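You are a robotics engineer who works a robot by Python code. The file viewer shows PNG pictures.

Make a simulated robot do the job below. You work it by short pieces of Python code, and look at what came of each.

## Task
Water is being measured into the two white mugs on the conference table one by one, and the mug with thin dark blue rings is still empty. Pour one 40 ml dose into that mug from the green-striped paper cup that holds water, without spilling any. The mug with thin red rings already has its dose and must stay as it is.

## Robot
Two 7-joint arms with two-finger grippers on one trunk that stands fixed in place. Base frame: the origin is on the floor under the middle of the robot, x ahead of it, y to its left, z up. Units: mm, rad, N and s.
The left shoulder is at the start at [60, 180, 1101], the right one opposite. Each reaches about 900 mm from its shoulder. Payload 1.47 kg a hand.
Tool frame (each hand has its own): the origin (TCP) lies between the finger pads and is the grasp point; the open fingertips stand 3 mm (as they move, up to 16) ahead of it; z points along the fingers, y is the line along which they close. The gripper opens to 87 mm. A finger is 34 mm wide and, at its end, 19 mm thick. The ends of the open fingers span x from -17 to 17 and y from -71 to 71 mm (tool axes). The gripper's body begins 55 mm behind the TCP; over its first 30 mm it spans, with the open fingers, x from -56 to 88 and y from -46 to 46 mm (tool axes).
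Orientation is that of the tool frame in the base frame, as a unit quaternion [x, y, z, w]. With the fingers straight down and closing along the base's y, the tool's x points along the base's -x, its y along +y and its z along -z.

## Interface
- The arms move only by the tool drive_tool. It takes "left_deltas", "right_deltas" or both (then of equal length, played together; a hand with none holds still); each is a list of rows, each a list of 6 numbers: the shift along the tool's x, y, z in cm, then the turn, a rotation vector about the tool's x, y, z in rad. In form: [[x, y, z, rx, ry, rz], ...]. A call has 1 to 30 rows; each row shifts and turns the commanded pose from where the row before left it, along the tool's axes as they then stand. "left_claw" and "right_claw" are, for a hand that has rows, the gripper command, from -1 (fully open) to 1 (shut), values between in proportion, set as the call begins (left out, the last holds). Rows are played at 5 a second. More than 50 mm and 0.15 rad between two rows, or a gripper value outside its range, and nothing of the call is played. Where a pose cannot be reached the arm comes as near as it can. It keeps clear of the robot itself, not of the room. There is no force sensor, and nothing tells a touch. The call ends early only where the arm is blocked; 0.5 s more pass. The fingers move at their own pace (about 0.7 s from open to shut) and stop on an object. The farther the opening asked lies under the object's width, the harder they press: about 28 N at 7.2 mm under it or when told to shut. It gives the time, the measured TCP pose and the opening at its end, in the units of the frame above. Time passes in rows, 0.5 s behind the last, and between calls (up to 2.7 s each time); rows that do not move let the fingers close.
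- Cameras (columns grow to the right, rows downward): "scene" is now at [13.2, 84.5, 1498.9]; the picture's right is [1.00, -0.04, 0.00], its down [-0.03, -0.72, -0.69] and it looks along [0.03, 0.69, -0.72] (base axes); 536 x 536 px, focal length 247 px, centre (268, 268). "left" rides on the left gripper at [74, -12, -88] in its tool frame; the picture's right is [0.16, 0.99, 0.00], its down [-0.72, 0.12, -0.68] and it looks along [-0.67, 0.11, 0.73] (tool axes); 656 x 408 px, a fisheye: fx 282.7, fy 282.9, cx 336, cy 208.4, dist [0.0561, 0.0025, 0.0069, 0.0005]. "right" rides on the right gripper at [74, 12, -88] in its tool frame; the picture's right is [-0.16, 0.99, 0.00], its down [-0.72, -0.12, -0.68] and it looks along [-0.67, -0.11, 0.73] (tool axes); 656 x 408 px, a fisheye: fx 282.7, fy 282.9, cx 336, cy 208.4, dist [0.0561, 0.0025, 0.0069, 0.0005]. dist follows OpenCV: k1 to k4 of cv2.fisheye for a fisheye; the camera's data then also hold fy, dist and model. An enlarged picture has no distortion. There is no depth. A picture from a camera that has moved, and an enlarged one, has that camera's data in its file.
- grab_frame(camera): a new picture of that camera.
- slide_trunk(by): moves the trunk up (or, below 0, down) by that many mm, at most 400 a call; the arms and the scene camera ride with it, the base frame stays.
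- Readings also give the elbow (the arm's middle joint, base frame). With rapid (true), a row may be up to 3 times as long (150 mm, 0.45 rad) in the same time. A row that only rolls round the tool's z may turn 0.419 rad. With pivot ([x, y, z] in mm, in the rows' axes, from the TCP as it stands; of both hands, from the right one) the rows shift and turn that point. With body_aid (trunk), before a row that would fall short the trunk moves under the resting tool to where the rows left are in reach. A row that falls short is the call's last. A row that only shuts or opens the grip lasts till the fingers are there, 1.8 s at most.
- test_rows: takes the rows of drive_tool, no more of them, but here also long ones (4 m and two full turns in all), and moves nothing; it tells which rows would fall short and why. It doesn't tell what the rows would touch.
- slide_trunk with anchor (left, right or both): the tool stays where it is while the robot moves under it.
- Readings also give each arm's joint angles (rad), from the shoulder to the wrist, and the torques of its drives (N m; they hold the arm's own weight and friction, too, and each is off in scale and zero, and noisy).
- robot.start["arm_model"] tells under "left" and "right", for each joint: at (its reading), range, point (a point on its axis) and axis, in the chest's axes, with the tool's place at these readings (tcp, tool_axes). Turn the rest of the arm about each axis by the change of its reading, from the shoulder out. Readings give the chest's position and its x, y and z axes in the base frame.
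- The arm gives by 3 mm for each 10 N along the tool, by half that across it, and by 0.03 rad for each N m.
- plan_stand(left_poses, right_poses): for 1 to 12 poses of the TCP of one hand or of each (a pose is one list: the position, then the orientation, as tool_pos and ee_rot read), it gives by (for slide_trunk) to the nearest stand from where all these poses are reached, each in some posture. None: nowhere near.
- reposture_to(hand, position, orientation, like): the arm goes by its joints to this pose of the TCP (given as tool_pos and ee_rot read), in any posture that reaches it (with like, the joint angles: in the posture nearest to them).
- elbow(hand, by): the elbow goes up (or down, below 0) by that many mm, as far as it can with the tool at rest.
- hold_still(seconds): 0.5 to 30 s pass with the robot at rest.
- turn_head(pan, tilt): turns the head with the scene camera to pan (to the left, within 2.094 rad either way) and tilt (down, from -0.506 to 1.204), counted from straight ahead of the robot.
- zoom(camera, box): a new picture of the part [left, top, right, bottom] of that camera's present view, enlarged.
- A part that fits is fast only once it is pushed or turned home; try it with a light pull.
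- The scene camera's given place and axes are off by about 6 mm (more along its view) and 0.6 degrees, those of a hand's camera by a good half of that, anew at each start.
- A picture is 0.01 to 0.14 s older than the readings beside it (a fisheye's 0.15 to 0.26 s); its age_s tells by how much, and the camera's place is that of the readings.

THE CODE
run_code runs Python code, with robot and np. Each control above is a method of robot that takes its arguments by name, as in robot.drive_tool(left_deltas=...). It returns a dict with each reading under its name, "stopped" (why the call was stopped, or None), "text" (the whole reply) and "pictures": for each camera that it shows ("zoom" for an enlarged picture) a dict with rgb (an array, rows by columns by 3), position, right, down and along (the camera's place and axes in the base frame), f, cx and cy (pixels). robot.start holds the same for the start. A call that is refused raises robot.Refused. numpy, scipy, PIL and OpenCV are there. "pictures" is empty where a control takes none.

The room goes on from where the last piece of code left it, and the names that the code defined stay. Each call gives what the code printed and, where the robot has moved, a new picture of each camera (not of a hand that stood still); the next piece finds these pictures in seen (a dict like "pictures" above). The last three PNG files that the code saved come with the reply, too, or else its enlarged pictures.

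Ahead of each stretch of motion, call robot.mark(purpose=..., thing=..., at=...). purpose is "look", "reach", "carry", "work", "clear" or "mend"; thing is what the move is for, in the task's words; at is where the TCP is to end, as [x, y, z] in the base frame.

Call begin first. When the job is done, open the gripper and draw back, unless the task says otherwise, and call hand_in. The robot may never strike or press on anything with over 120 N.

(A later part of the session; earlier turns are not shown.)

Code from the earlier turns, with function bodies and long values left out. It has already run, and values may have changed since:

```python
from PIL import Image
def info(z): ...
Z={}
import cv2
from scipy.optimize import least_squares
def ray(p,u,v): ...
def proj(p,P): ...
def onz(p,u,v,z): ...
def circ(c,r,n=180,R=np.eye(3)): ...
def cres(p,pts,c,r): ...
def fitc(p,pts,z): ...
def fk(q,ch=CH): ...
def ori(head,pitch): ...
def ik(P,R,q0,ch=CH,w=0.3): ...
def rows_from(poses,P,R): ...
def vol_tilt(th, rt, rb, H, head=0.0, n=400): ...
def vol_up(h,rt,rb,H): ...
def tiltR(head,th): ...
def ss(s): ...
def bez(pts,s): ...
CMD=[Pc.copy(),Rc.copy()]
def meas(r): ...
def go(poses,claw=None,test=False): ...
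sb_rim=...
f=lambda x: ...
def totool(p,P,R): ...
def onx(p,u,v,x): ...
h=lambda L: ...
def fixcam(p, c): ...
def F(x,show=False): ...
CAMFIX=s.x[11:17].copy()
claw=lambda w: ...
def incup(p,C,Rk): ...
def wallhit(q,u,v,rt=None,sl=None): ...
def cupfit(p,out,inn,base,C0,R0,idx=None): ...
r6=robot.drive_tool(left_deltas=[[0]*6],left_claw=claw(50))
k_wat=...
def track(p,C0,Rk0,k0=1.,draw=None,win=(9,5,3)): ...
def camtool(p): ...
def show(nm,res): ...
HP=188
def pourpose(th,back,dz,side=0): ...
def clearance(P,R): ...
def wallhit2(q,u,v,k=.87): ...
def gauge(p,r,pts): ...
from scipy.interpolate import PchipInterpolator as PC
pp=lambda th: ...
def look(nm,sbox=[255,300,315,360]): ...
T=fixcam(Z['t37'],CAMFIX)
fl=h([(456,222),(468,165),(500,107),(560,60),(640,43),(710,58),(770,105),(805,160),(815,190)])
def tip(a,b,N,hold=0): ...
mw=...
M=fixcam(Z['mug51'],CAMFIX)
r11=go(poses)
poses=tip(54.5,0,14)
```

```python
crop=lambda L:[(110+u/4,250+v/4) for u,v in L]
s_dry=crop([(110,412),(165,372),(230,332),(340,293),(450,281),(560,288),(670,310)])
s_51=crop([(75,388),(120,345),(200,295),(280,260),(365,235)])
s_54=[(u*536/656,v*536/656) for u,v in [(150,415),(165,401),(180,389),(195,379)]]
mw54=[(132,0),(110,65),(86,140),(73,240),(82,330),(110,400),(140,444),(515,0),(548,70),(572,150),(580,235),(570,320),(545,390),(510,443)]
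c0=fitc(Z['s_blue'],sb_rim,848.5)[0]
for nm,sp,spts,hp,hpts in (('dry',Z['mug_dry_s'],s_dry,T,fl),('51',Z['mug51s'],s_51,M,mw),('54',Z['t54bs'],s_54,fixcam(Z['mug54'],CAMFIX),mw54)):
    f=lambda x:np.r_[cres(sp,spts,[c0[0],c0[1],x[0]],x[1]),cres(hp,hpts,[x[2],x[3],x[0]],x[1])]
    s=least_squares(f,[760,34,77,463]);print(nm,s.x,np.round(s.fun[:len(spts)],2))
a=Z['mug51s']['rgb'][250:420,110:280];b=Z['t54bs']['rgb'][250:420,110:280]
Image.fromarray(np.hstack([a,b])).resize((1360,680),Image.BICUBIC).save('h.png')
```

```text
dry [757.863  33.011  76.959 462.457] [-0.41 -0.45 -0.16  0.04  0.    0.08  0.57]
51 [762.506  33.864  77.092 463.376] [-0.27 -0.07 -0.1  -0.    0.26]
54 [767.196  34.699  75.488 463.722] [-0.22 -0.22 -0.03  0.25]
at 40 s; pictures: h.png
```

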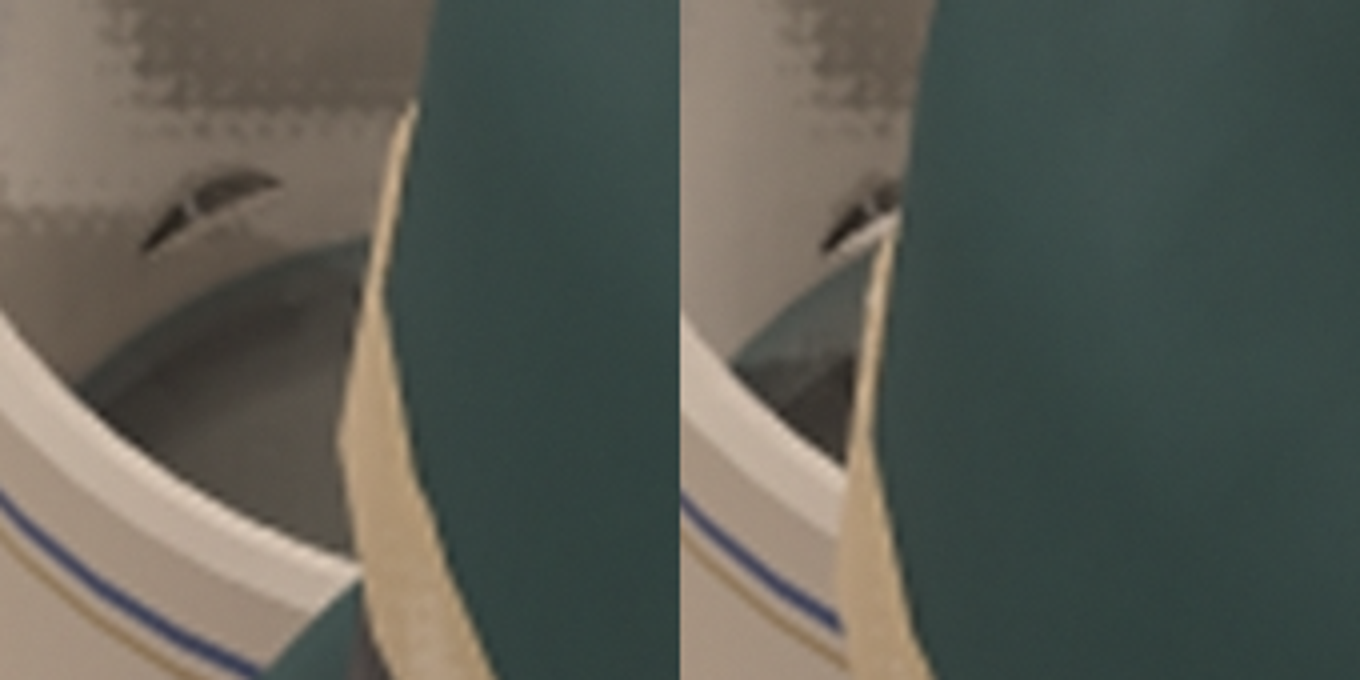

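```python
d0=CMD[0]-pp(54.5)[0];print(d0)
a=[pp(54.8)]+[pp(54.95)]*7
N=14
b=[pp(54.95*(1-ss(i/N))) for i in range(1,N+1)]
robot.mark(purpose="work",thing="pour 40 ml of water into the mug with thin dark blue rings",at=b[-1][0].tolist())
r12=go(a+b)
```

```text
[0. 0. 0.]
rows 22 max mm 8.918531967327265 max rad 0.10205723753626053
t 44.6 stopped None pos [178.7 478.2 871.3] err [0.983 1.465 1.099] rot err deg [0.046 0.215 0.029] grip 53.4 q [0.585, 0.733, -0.377, 1.951, -0.632, 1.267, -0.164]
at 45 s; pictures: scene, left
```

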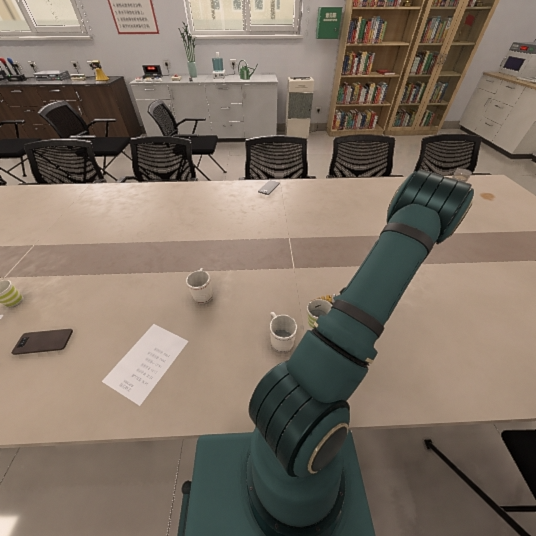

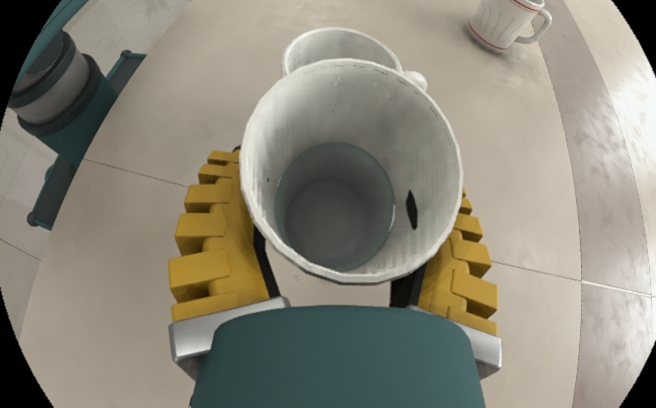

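```python
look('up',[263,310,305,352])
Image.fromarray(Z['ups']['rgb']).resize((1072,1072),Image.BICUBIC).save('h.png')
```

```text
at 45 s; pictures: g.png, e.png, h.png
```

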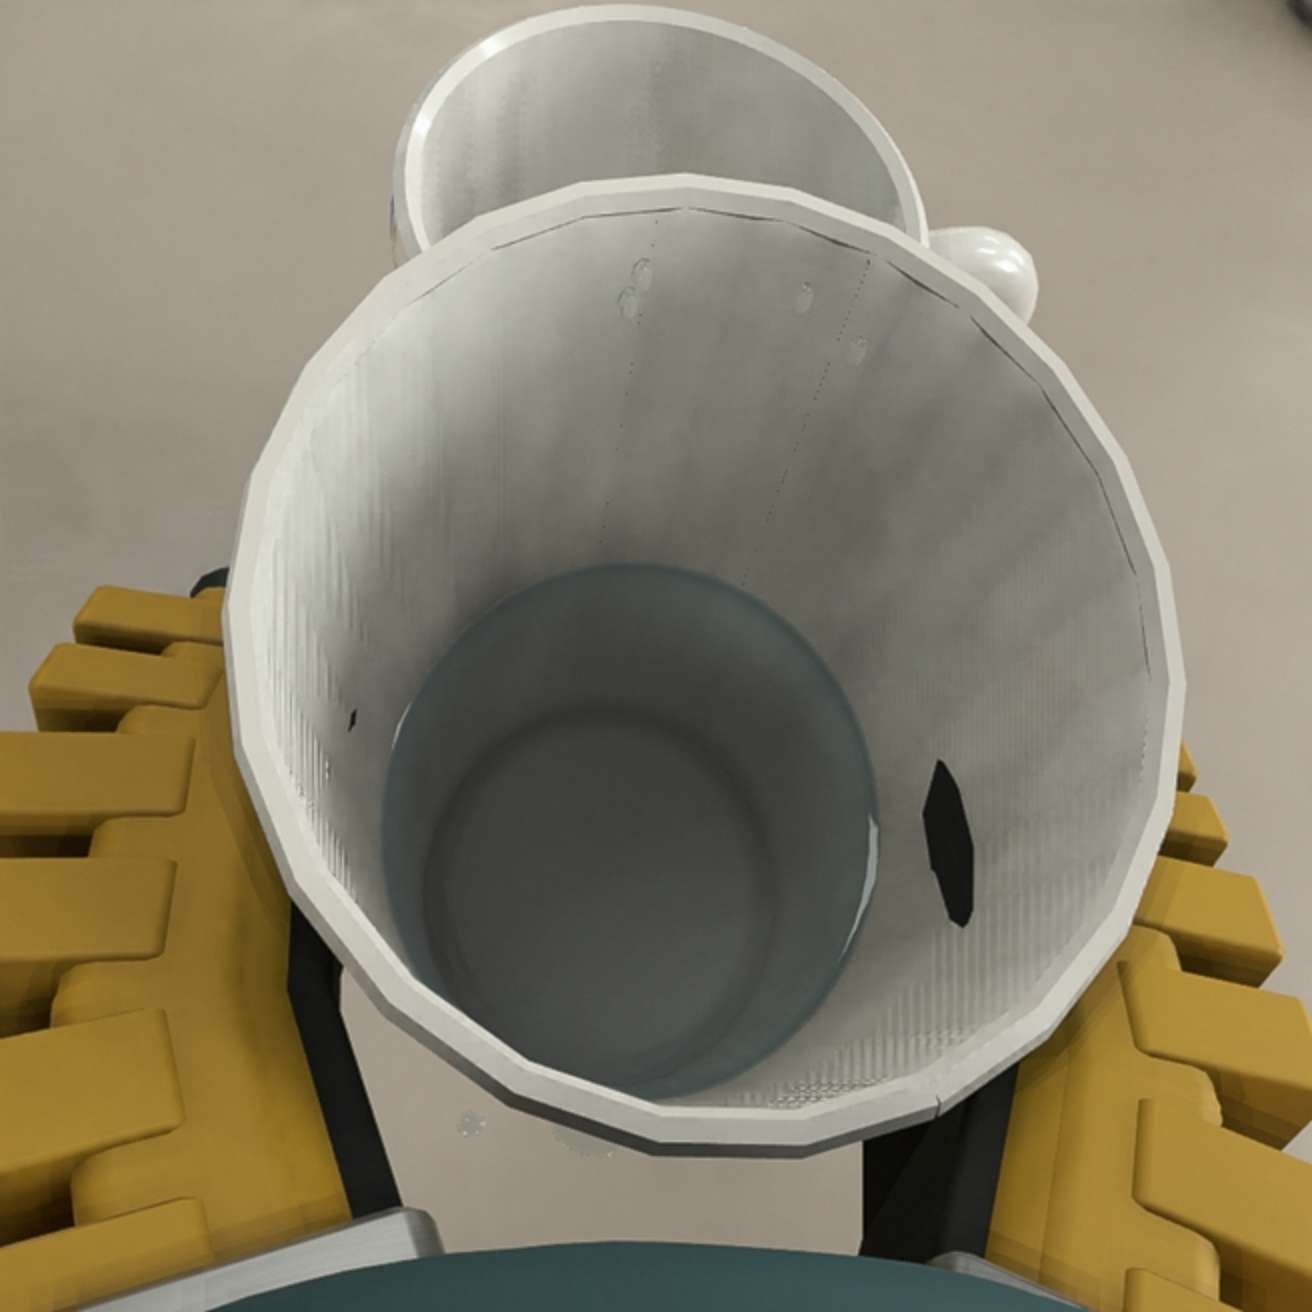

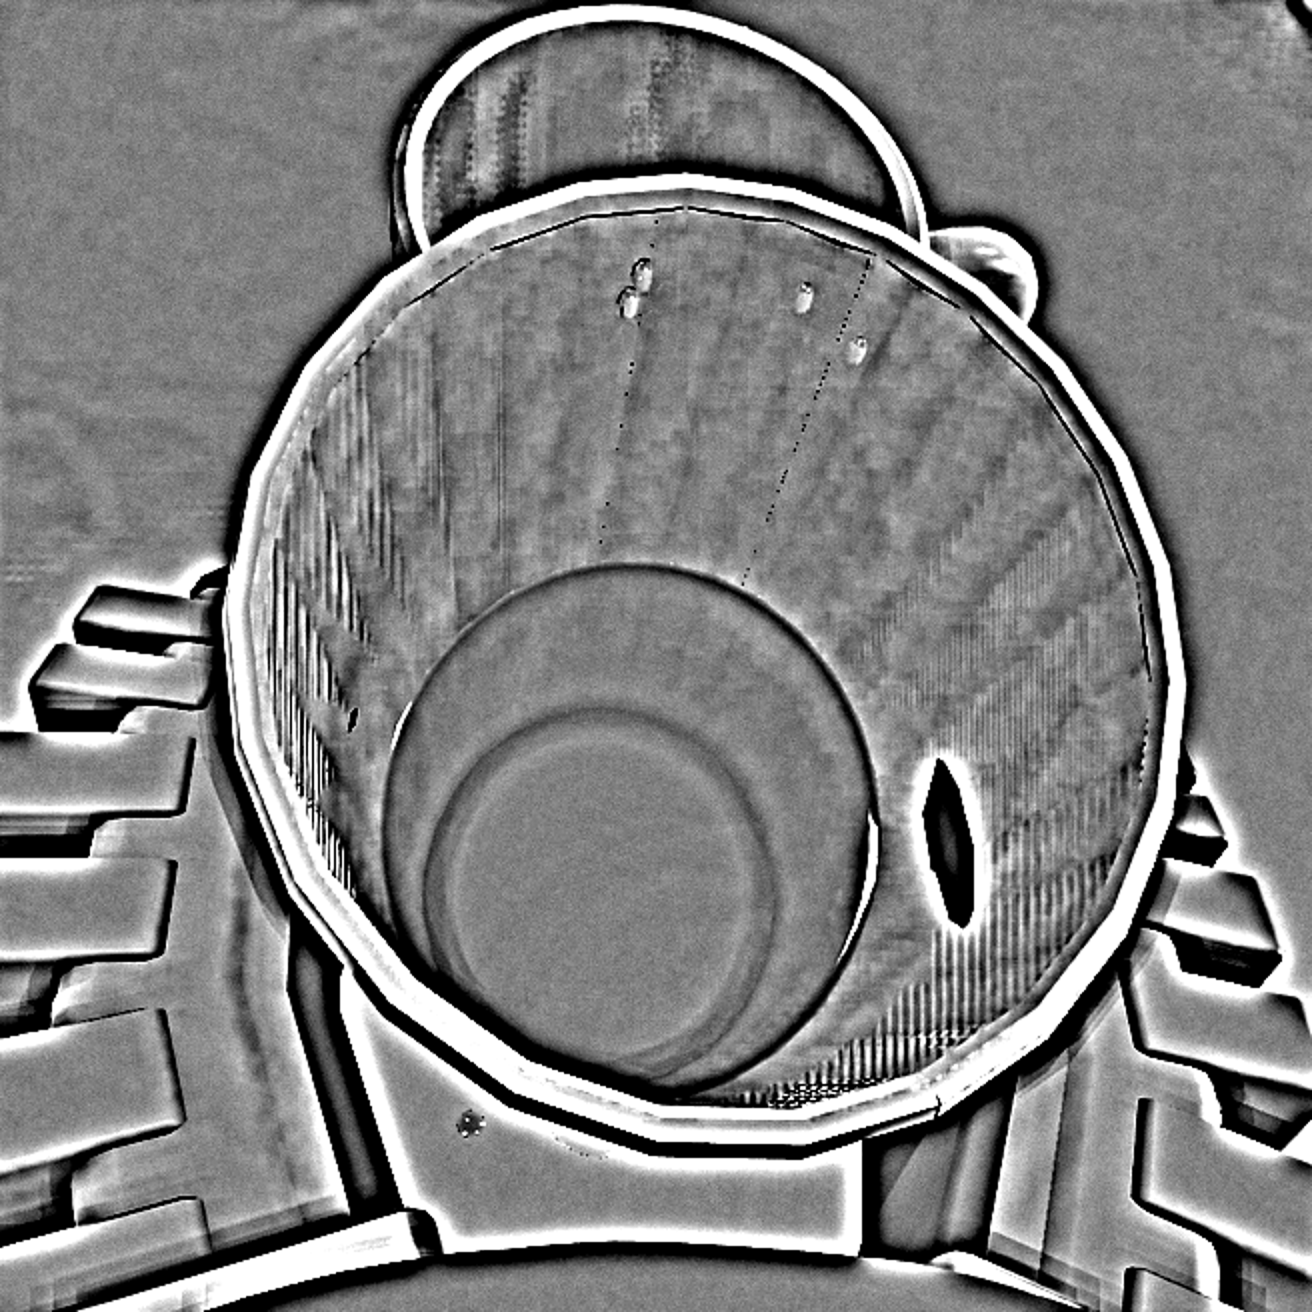

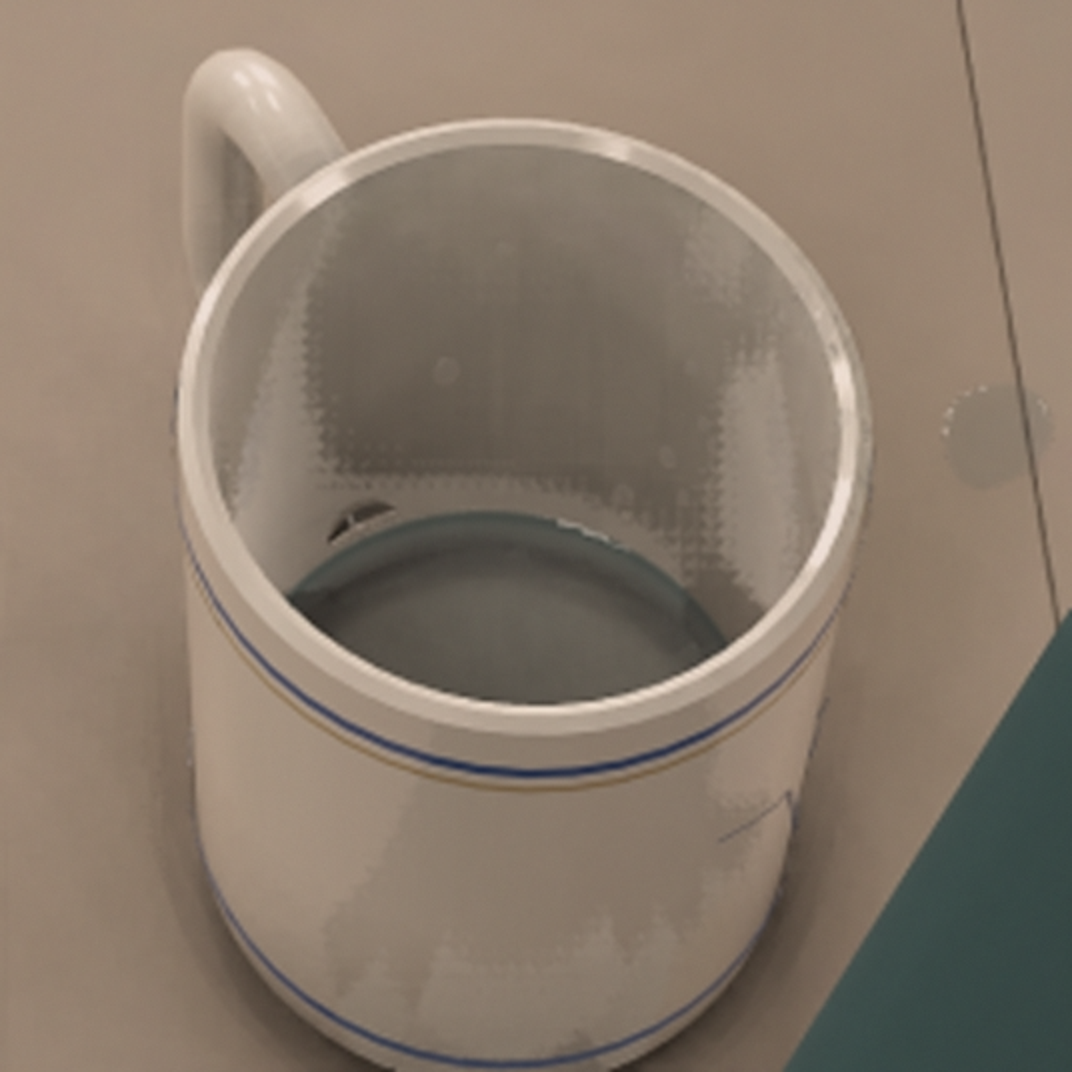

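```python
u_wat=h([(455,635),(535,580),(625,562),(720,577),(800,630),(855,710),(879,820)])
gauge(Z['up'],r12,u_wat)
gauge(Z['k_cup'],r6,k_wat[2:9])
sw=h([(290,595),(340,552),(410,521),(490,510),(570,522),(640,553),(690,595),(725,638)])
su_rim=h([(178,420),(205,290),(290,180),(400,130),(520,117),(650,143),(770,220),(845,320),(873,440)])
print(fitc(Z['ups'],su_rim,848.5),c0)
for rr in (34.2,34.7,35.2):
    s=least_squares(lambda x:cres(Z['ups'],sw,[c0[0],c0[1],x[0]],rr),[767]);print(rr,s.x,np.round(s.fun,2))
print('spot',fitc(Z['ups'],h([(941,430),(990,383),(1052,420),(1000,488),(955,472)]),751))
U=fixcam(Z['up'],CAMFIX);print('small',onz(U,457/2,1123/2,751),onz(U,487/2,1123/2,751),'big',onz(U,555/2,1135/2,751),onz(U,610/2,1155/2,751))
_=robot.zoom(camera="scene",box=[265,300,335,370])
```

```text
tilt 0.22 side -0.08
   (227.5, 317.5) [ 16.2  20.8 -41.9] over lip -42.0 V 72.9
   (267.5, 290.0) [ 24.4  13.4 -42.4] over lip -42.44 V 71.7
   (312.5, 281.0) [ 28.4   4.  -42.6] over lip -42.66 V 71.1
   (360.0, 288.5) [ 27.9  -6.4 -41.9] over lip -41.95 V 73.0
   (400.0, 315.0) [ 22.7 -15.6 -41.7] over lip -41.72 V 73.6
   (427.5, 355.0) [ 14.1 -22.  -41.8] over lip -41.83 V 73.3
   (439.5, 410.0) [  2.2 -25.  -42.4] over lip -42.53 V 71.5
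tilt 0.21 side -0.19
   (220.0, 270.0) [ 17.3  22.3 -26.6] over lip -26.68 V 115.9
   (270.0, 241.0) [ 26.2  14.1 -27.9] over lip -27.94 V 112.1
   (322.5, 232.5) [ 30.3   4.2 -28.3] over lip -28.28 V 111.1
   (375.0, 243.5) [ 29.8  -6.4 -28.3] over lip -28.3 V 111.1
   (420.0, 272.5) [ 24.8 -15.7 -28.4] over lip -28.32 V 111.0
   (455.0, 317.5) [ 15.9 -22.9 -28.2] over lip -28.19 V 111.4
   (472.5, 365.0) [  6.2 -26.2 -28. ] over lip -27.91 V 112.2
(array([ 73.961, 468.761,  40.462]), np.float64(0.6295576756853336)) [ 73.975 468.129  40.556]
34.2 [767.163] [-0.61 -0.3  -0.1   0.15  0.27  0.32  0.01 -0.02]
34.7 [766.136] [-0.75 -0.33 -0.05  0.24  0.35  0.35 -0.04 -0.16]
35.2 [765.111] [-0.89 -0.36  0.    0.33  0.43  0.38 -0.09 -0.29]
spot (array([146.322, 520.086,   7.916]), np.float64(0.33624154592584166))
small [201.093 467.664 751.   ] [199.804 473.141 751.   ] big [199.012 486.237 751.   ] [200.221 497.347 751.   ]
at 45 s; pictures: 101_zoom.png
```

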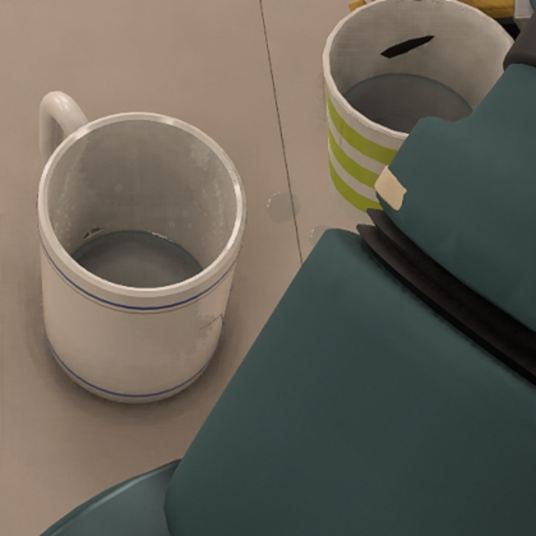

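```python
A=robot.zoom(camera="left",box=[270,245,370,315])['pictures']['zoom']
S=robot.zoom(camera="scene",box=[285,310,325,350])['pictures']['zoom']
def enh(p,n=2):
    a=p['rgb'].astype(float);m=np.median(a.reshape(-1,3),0);return Image.fromarray(np.clip((a-m)*2.5+140,0,255).astype(np.uint8)).resize((a.shape[1]*n,a.shape[0]*n),Image.BICUBIC)
enh(A).save('g.png');enh(S).save('h.png')
```

```text
at 45 s; pictures: g.png, h.png
```

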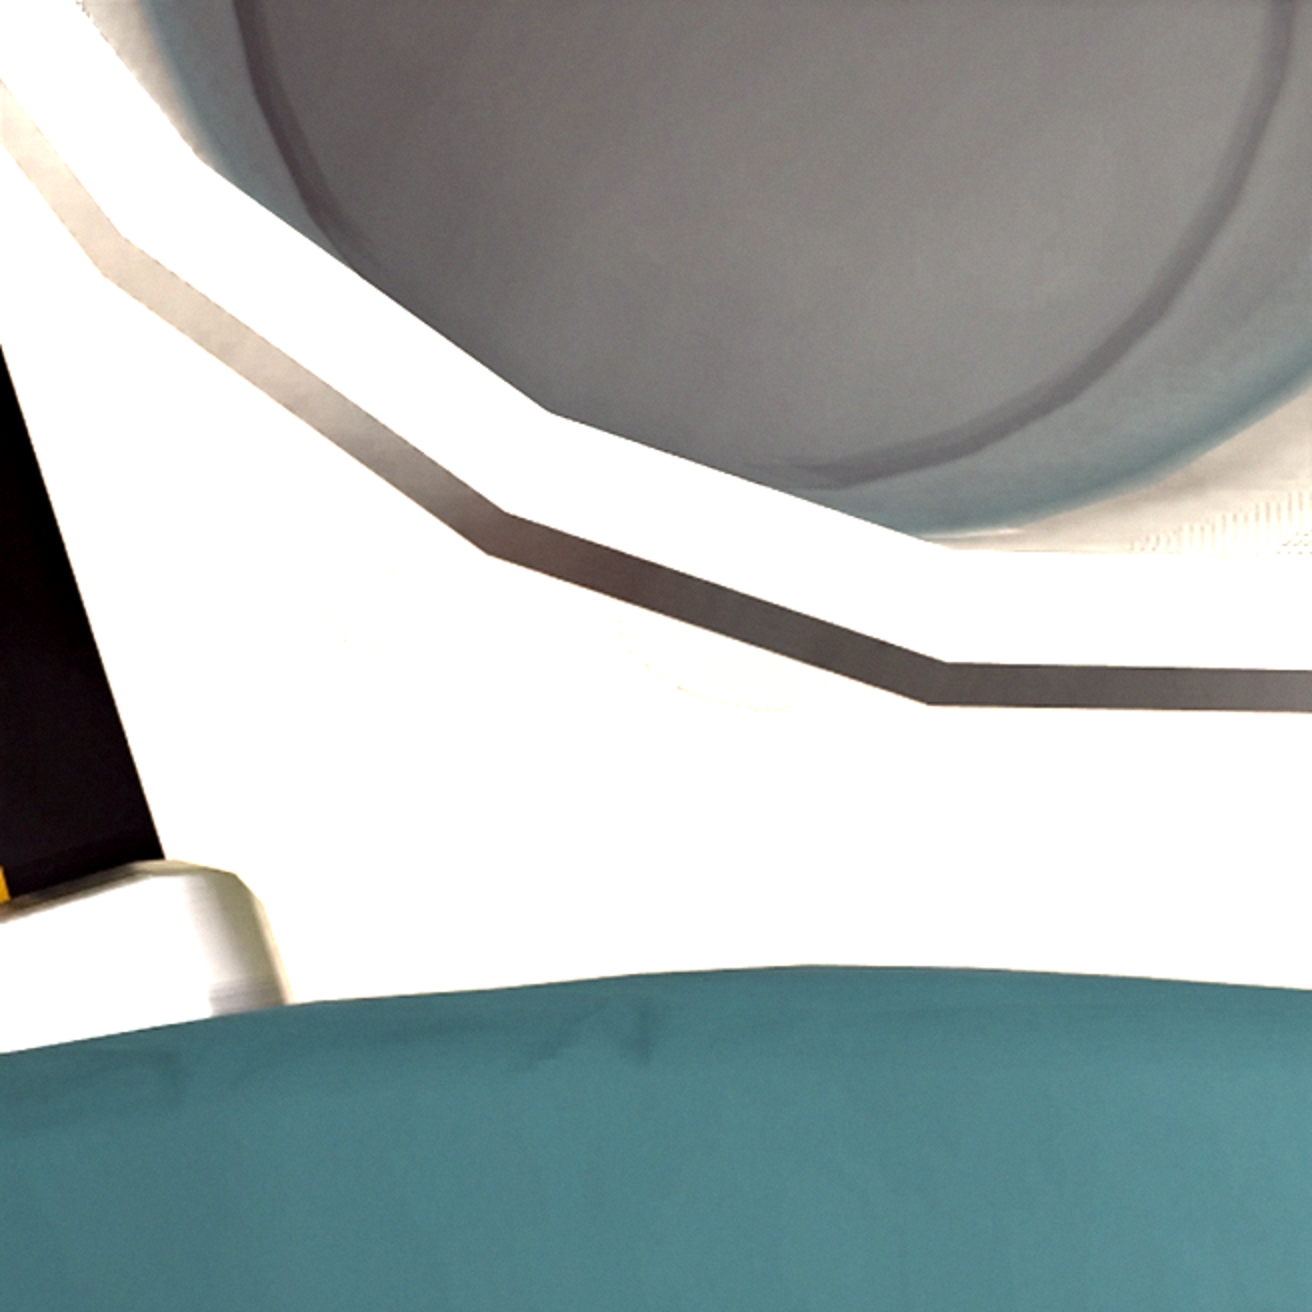

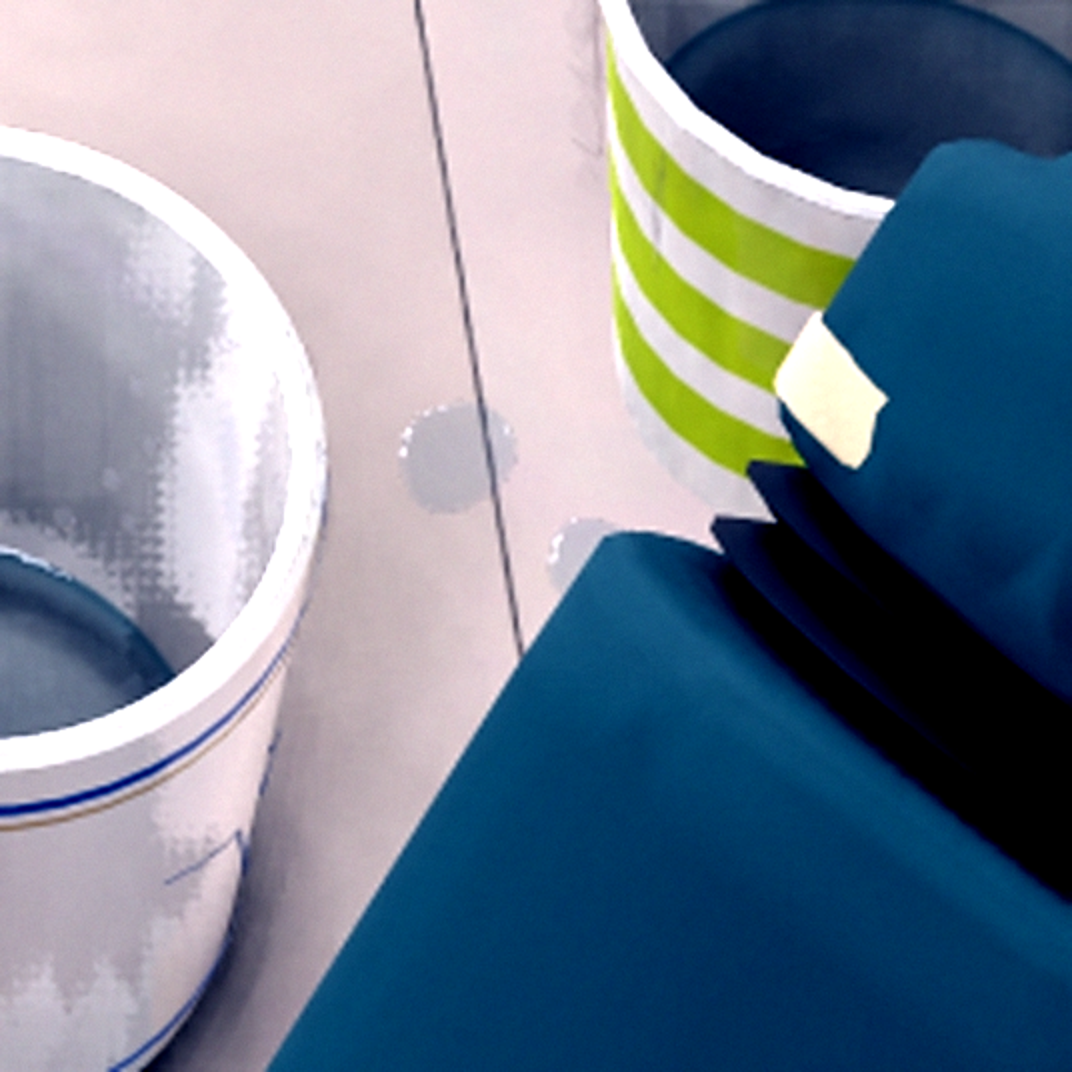

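```python
Pend=np.array([-21.5,944.1,788.8]);P0_,R0_=CMD[0].copy(),CMD[1].copy();N=26
poses=[]
for i in range(1,N+1):
    s=ss(i/N);sr=ss(min(1,i/(N-3)))
    poses.append((bez([P0_,P0_+[55,170,5],Pend+[25,-60,75],Pend+[0,0,50],Pend],s),ori(HP+(125-HP)*sr,27.2-.2*sr)))
print([round(clearance(*p)[0]) for p in poses]);print([round(p[0][2]-788.8,1) for p in poses])
go(poses,test=True)
robot.mark(purpose="carry",thing="green-striped paper cup that holds water",at=Pend.tolist())
r13=go(poses)
Z['set']=robot.zoom(camera="left",box=[205,40,475,310])['pictures']['zoom']
Z['sets']=robot.zoom(camera="scene",box=[228,210,283,265])['pictures']['zoom']
```

```text
[34, 38, 44, 54, 60, 65, 78, 99, 128, 158, 185, 211, 238, 262, 285, 306, 323, 337, 347, 354, 358, 361, 362, 363, 363, 363]
[np.float64(81.5), np.float64(81.7), np.float64(82.0), np.float64(82.3), np.float64(82.4), np.float64(82.3), np.float64(81.9), np.float64(81.0), np.float64(79.6), np.float64(77.5), np.float64(74.8), np.float64(71.4), np.float64(67.3), np.float64(62.5), np.float64(57.1), np.float64(51.1), np.float64(44.7), np.float64(38.0), np.float64(31.2), np.float64(24.4), np.float64(18.0), np.float64(12.1), np.float64(7.2), np.float64(3.3), np.float64(0.9), np.float64(0.0)]
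rows 26 max mm 42.109959073544985 max rad 0.07166544200782927
every row is in reach
rows 26 max mm 42.109959073544985 max rad 0.07166544200782927
t 49.9 stopped None pos [-21.2 945.1 789.4] err [0.3 1.  0.6] rot err deg [ 0.201 -0.203  0.074] grip 53.4 q [1.295, 1.216, -0.639, 0.887, -1.475, 0.351, -0.735]
at 50 s; pictures: scene, left, 106_zoom.png, 107_zoom.png
```

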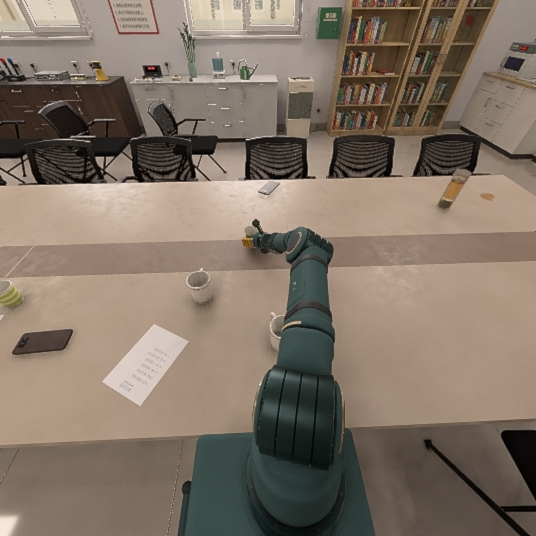

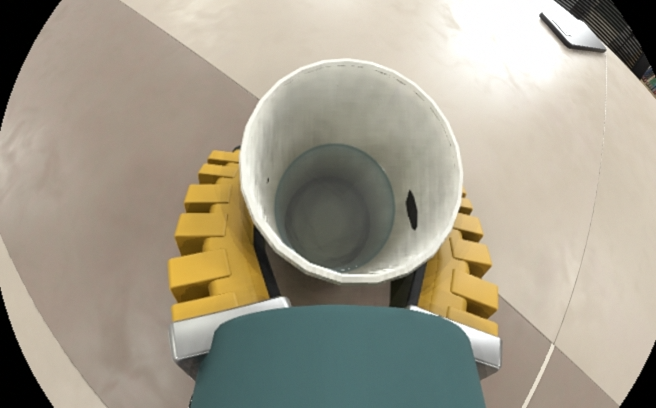

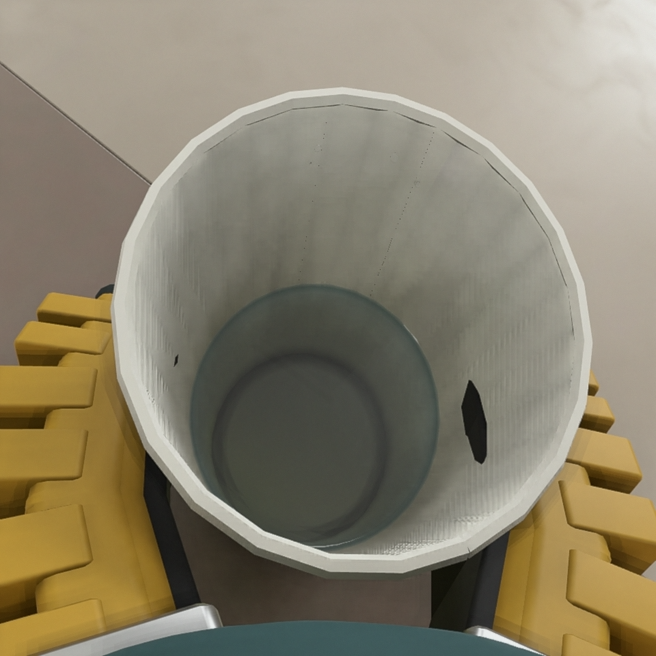

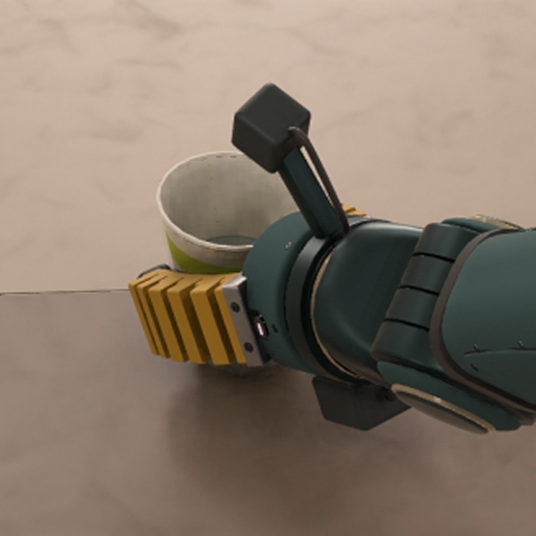

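```python
P0_,R0_=CMD[0].copy(),CMD[1].copy();P2=np.array([140,720,960.]);N=14
poses=[(P0_,R0_)]*4
for i in range(1,N+1):
    s=ss(i/N);sr=ss(np.clip((s-.25)/.75,0,1))
    poses.append((bez([P0_,P0_-R0_[:,2]*130,P2],s),ori(125+35*sr,27+18*sr)))
go(poses,test=True)
robot.mark(purpose="clear",thing="green-striped paper cup that holds water",at=P2.tolist())
r14=go(poses,claw=-1)
```

```text
rows 18 max mm 35.32969900474063 max rad 0.1398364844443447
every row is in reach
rows 18 max mm 35.32969900474063 max rad 0.1398364844443447
t 54.3 stopped None pos [140.5 720.2 961. ] err [0.5 0.2 1. ] rot err deg [ 0.078  0.145 -0.342] grip 86.6 q [0.819, 0.52, -0.456, 1.625, -0.885, 0.979, -0.909]
at 54 s; pictures: scene, left
```

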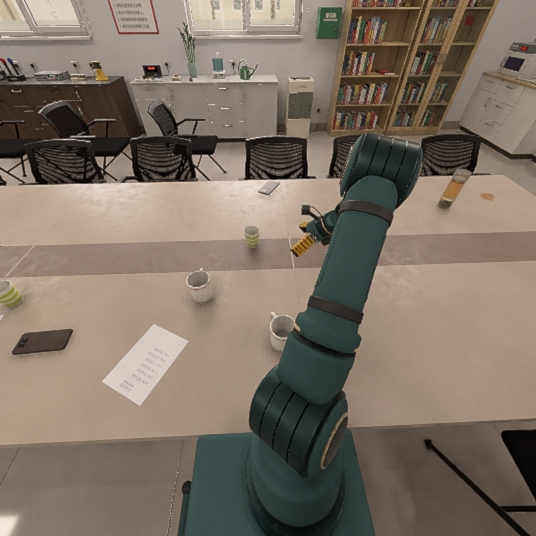

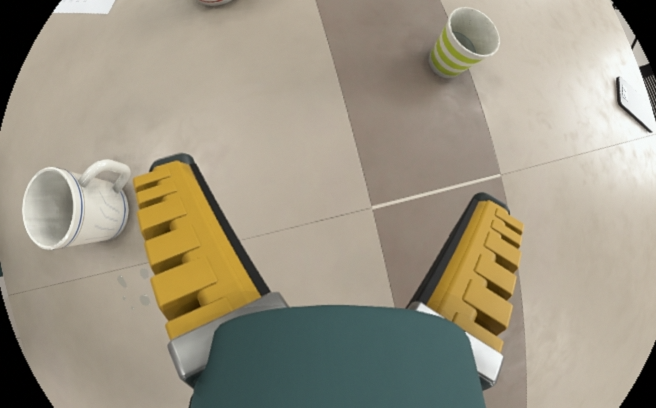

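```python
A=robot.zoom(camera="left",box=[95,240,175,330])['pictures']['zoom']
Bc=robot.zoom(camera="scene",box=[232,217,272,257])['pictures']['zoom']
Cm=robot.zoom(camera="scene",box=[263,310,305,352])['pictures']['zoom']
Dm=robot.zoom(camera="scene",box=[175,260,225,310])['pictures']['zoom']
a=A['rgb'].astype(float);m=np.median(a.reshape(-1,3),0)
Image.fromarray(np.clip((a-m)*3+140,0,255).astype(np.uint8)).save('g.png')
Image.fromarray(np.hstack([Z['s_cup']['rgb'],Bc['rgb']])).save('h.png')
Image.fromarray(np.hstack([Cm['rgb'],Z['s_red']['rgb'],Dm['rgb']])).save('e.png')
```

```text
at 54 s; pictures: g.png, h.png, e.png
```

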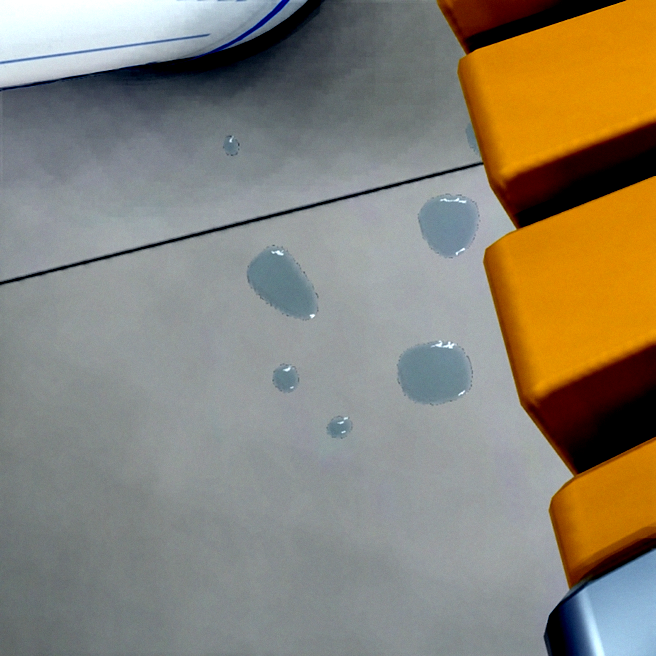

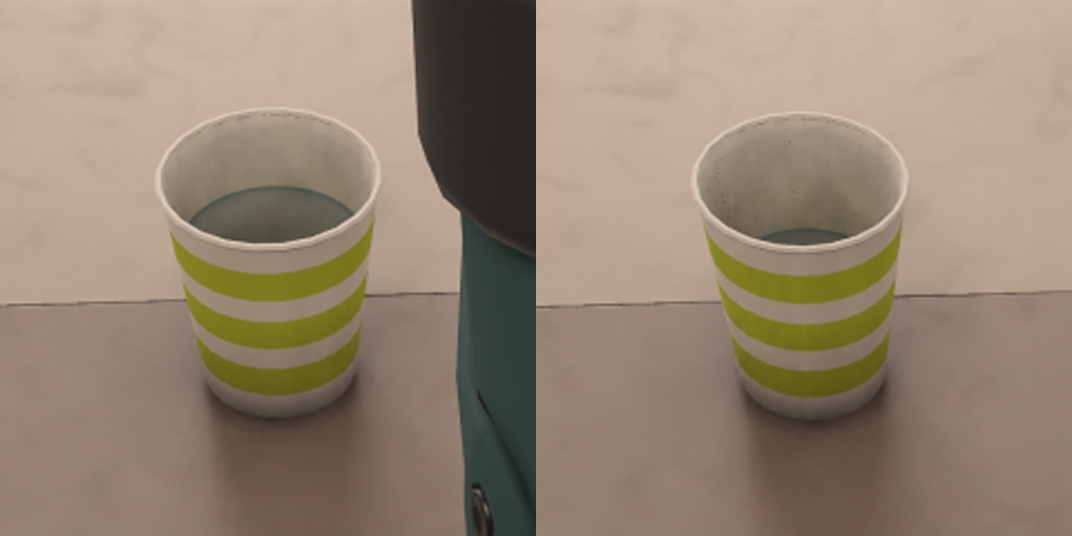

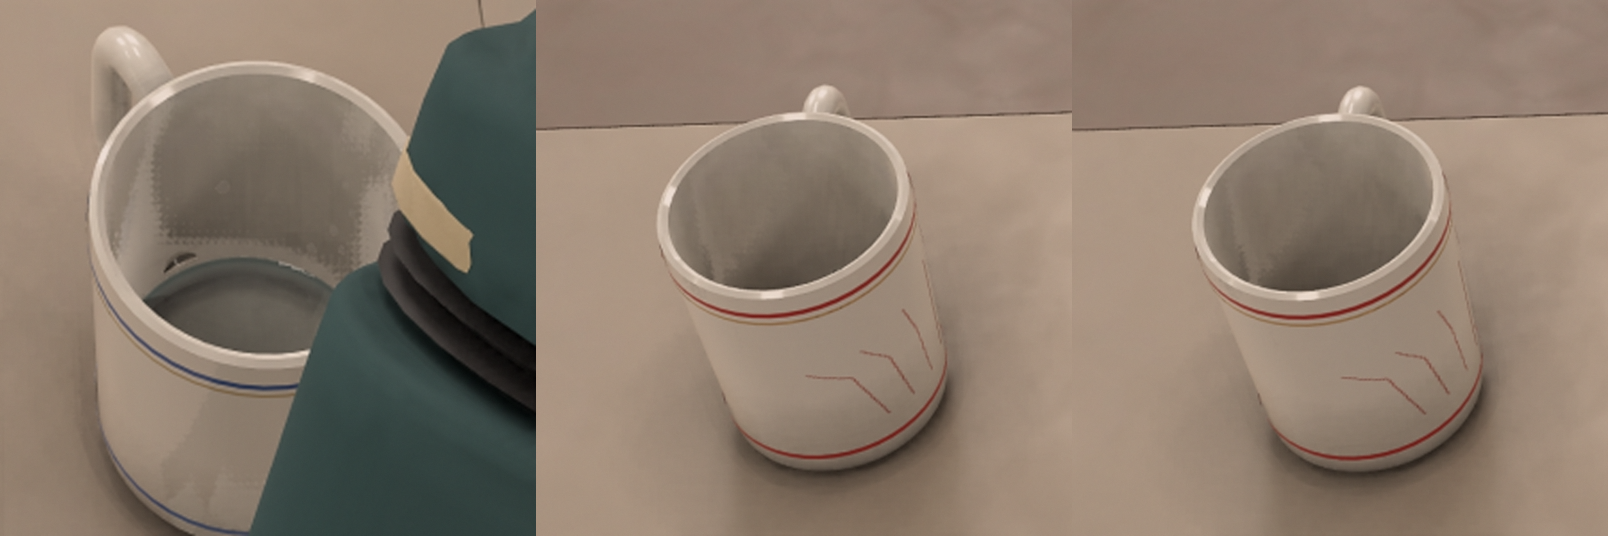

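Request:
hand_in()

```text
Handed in.
```

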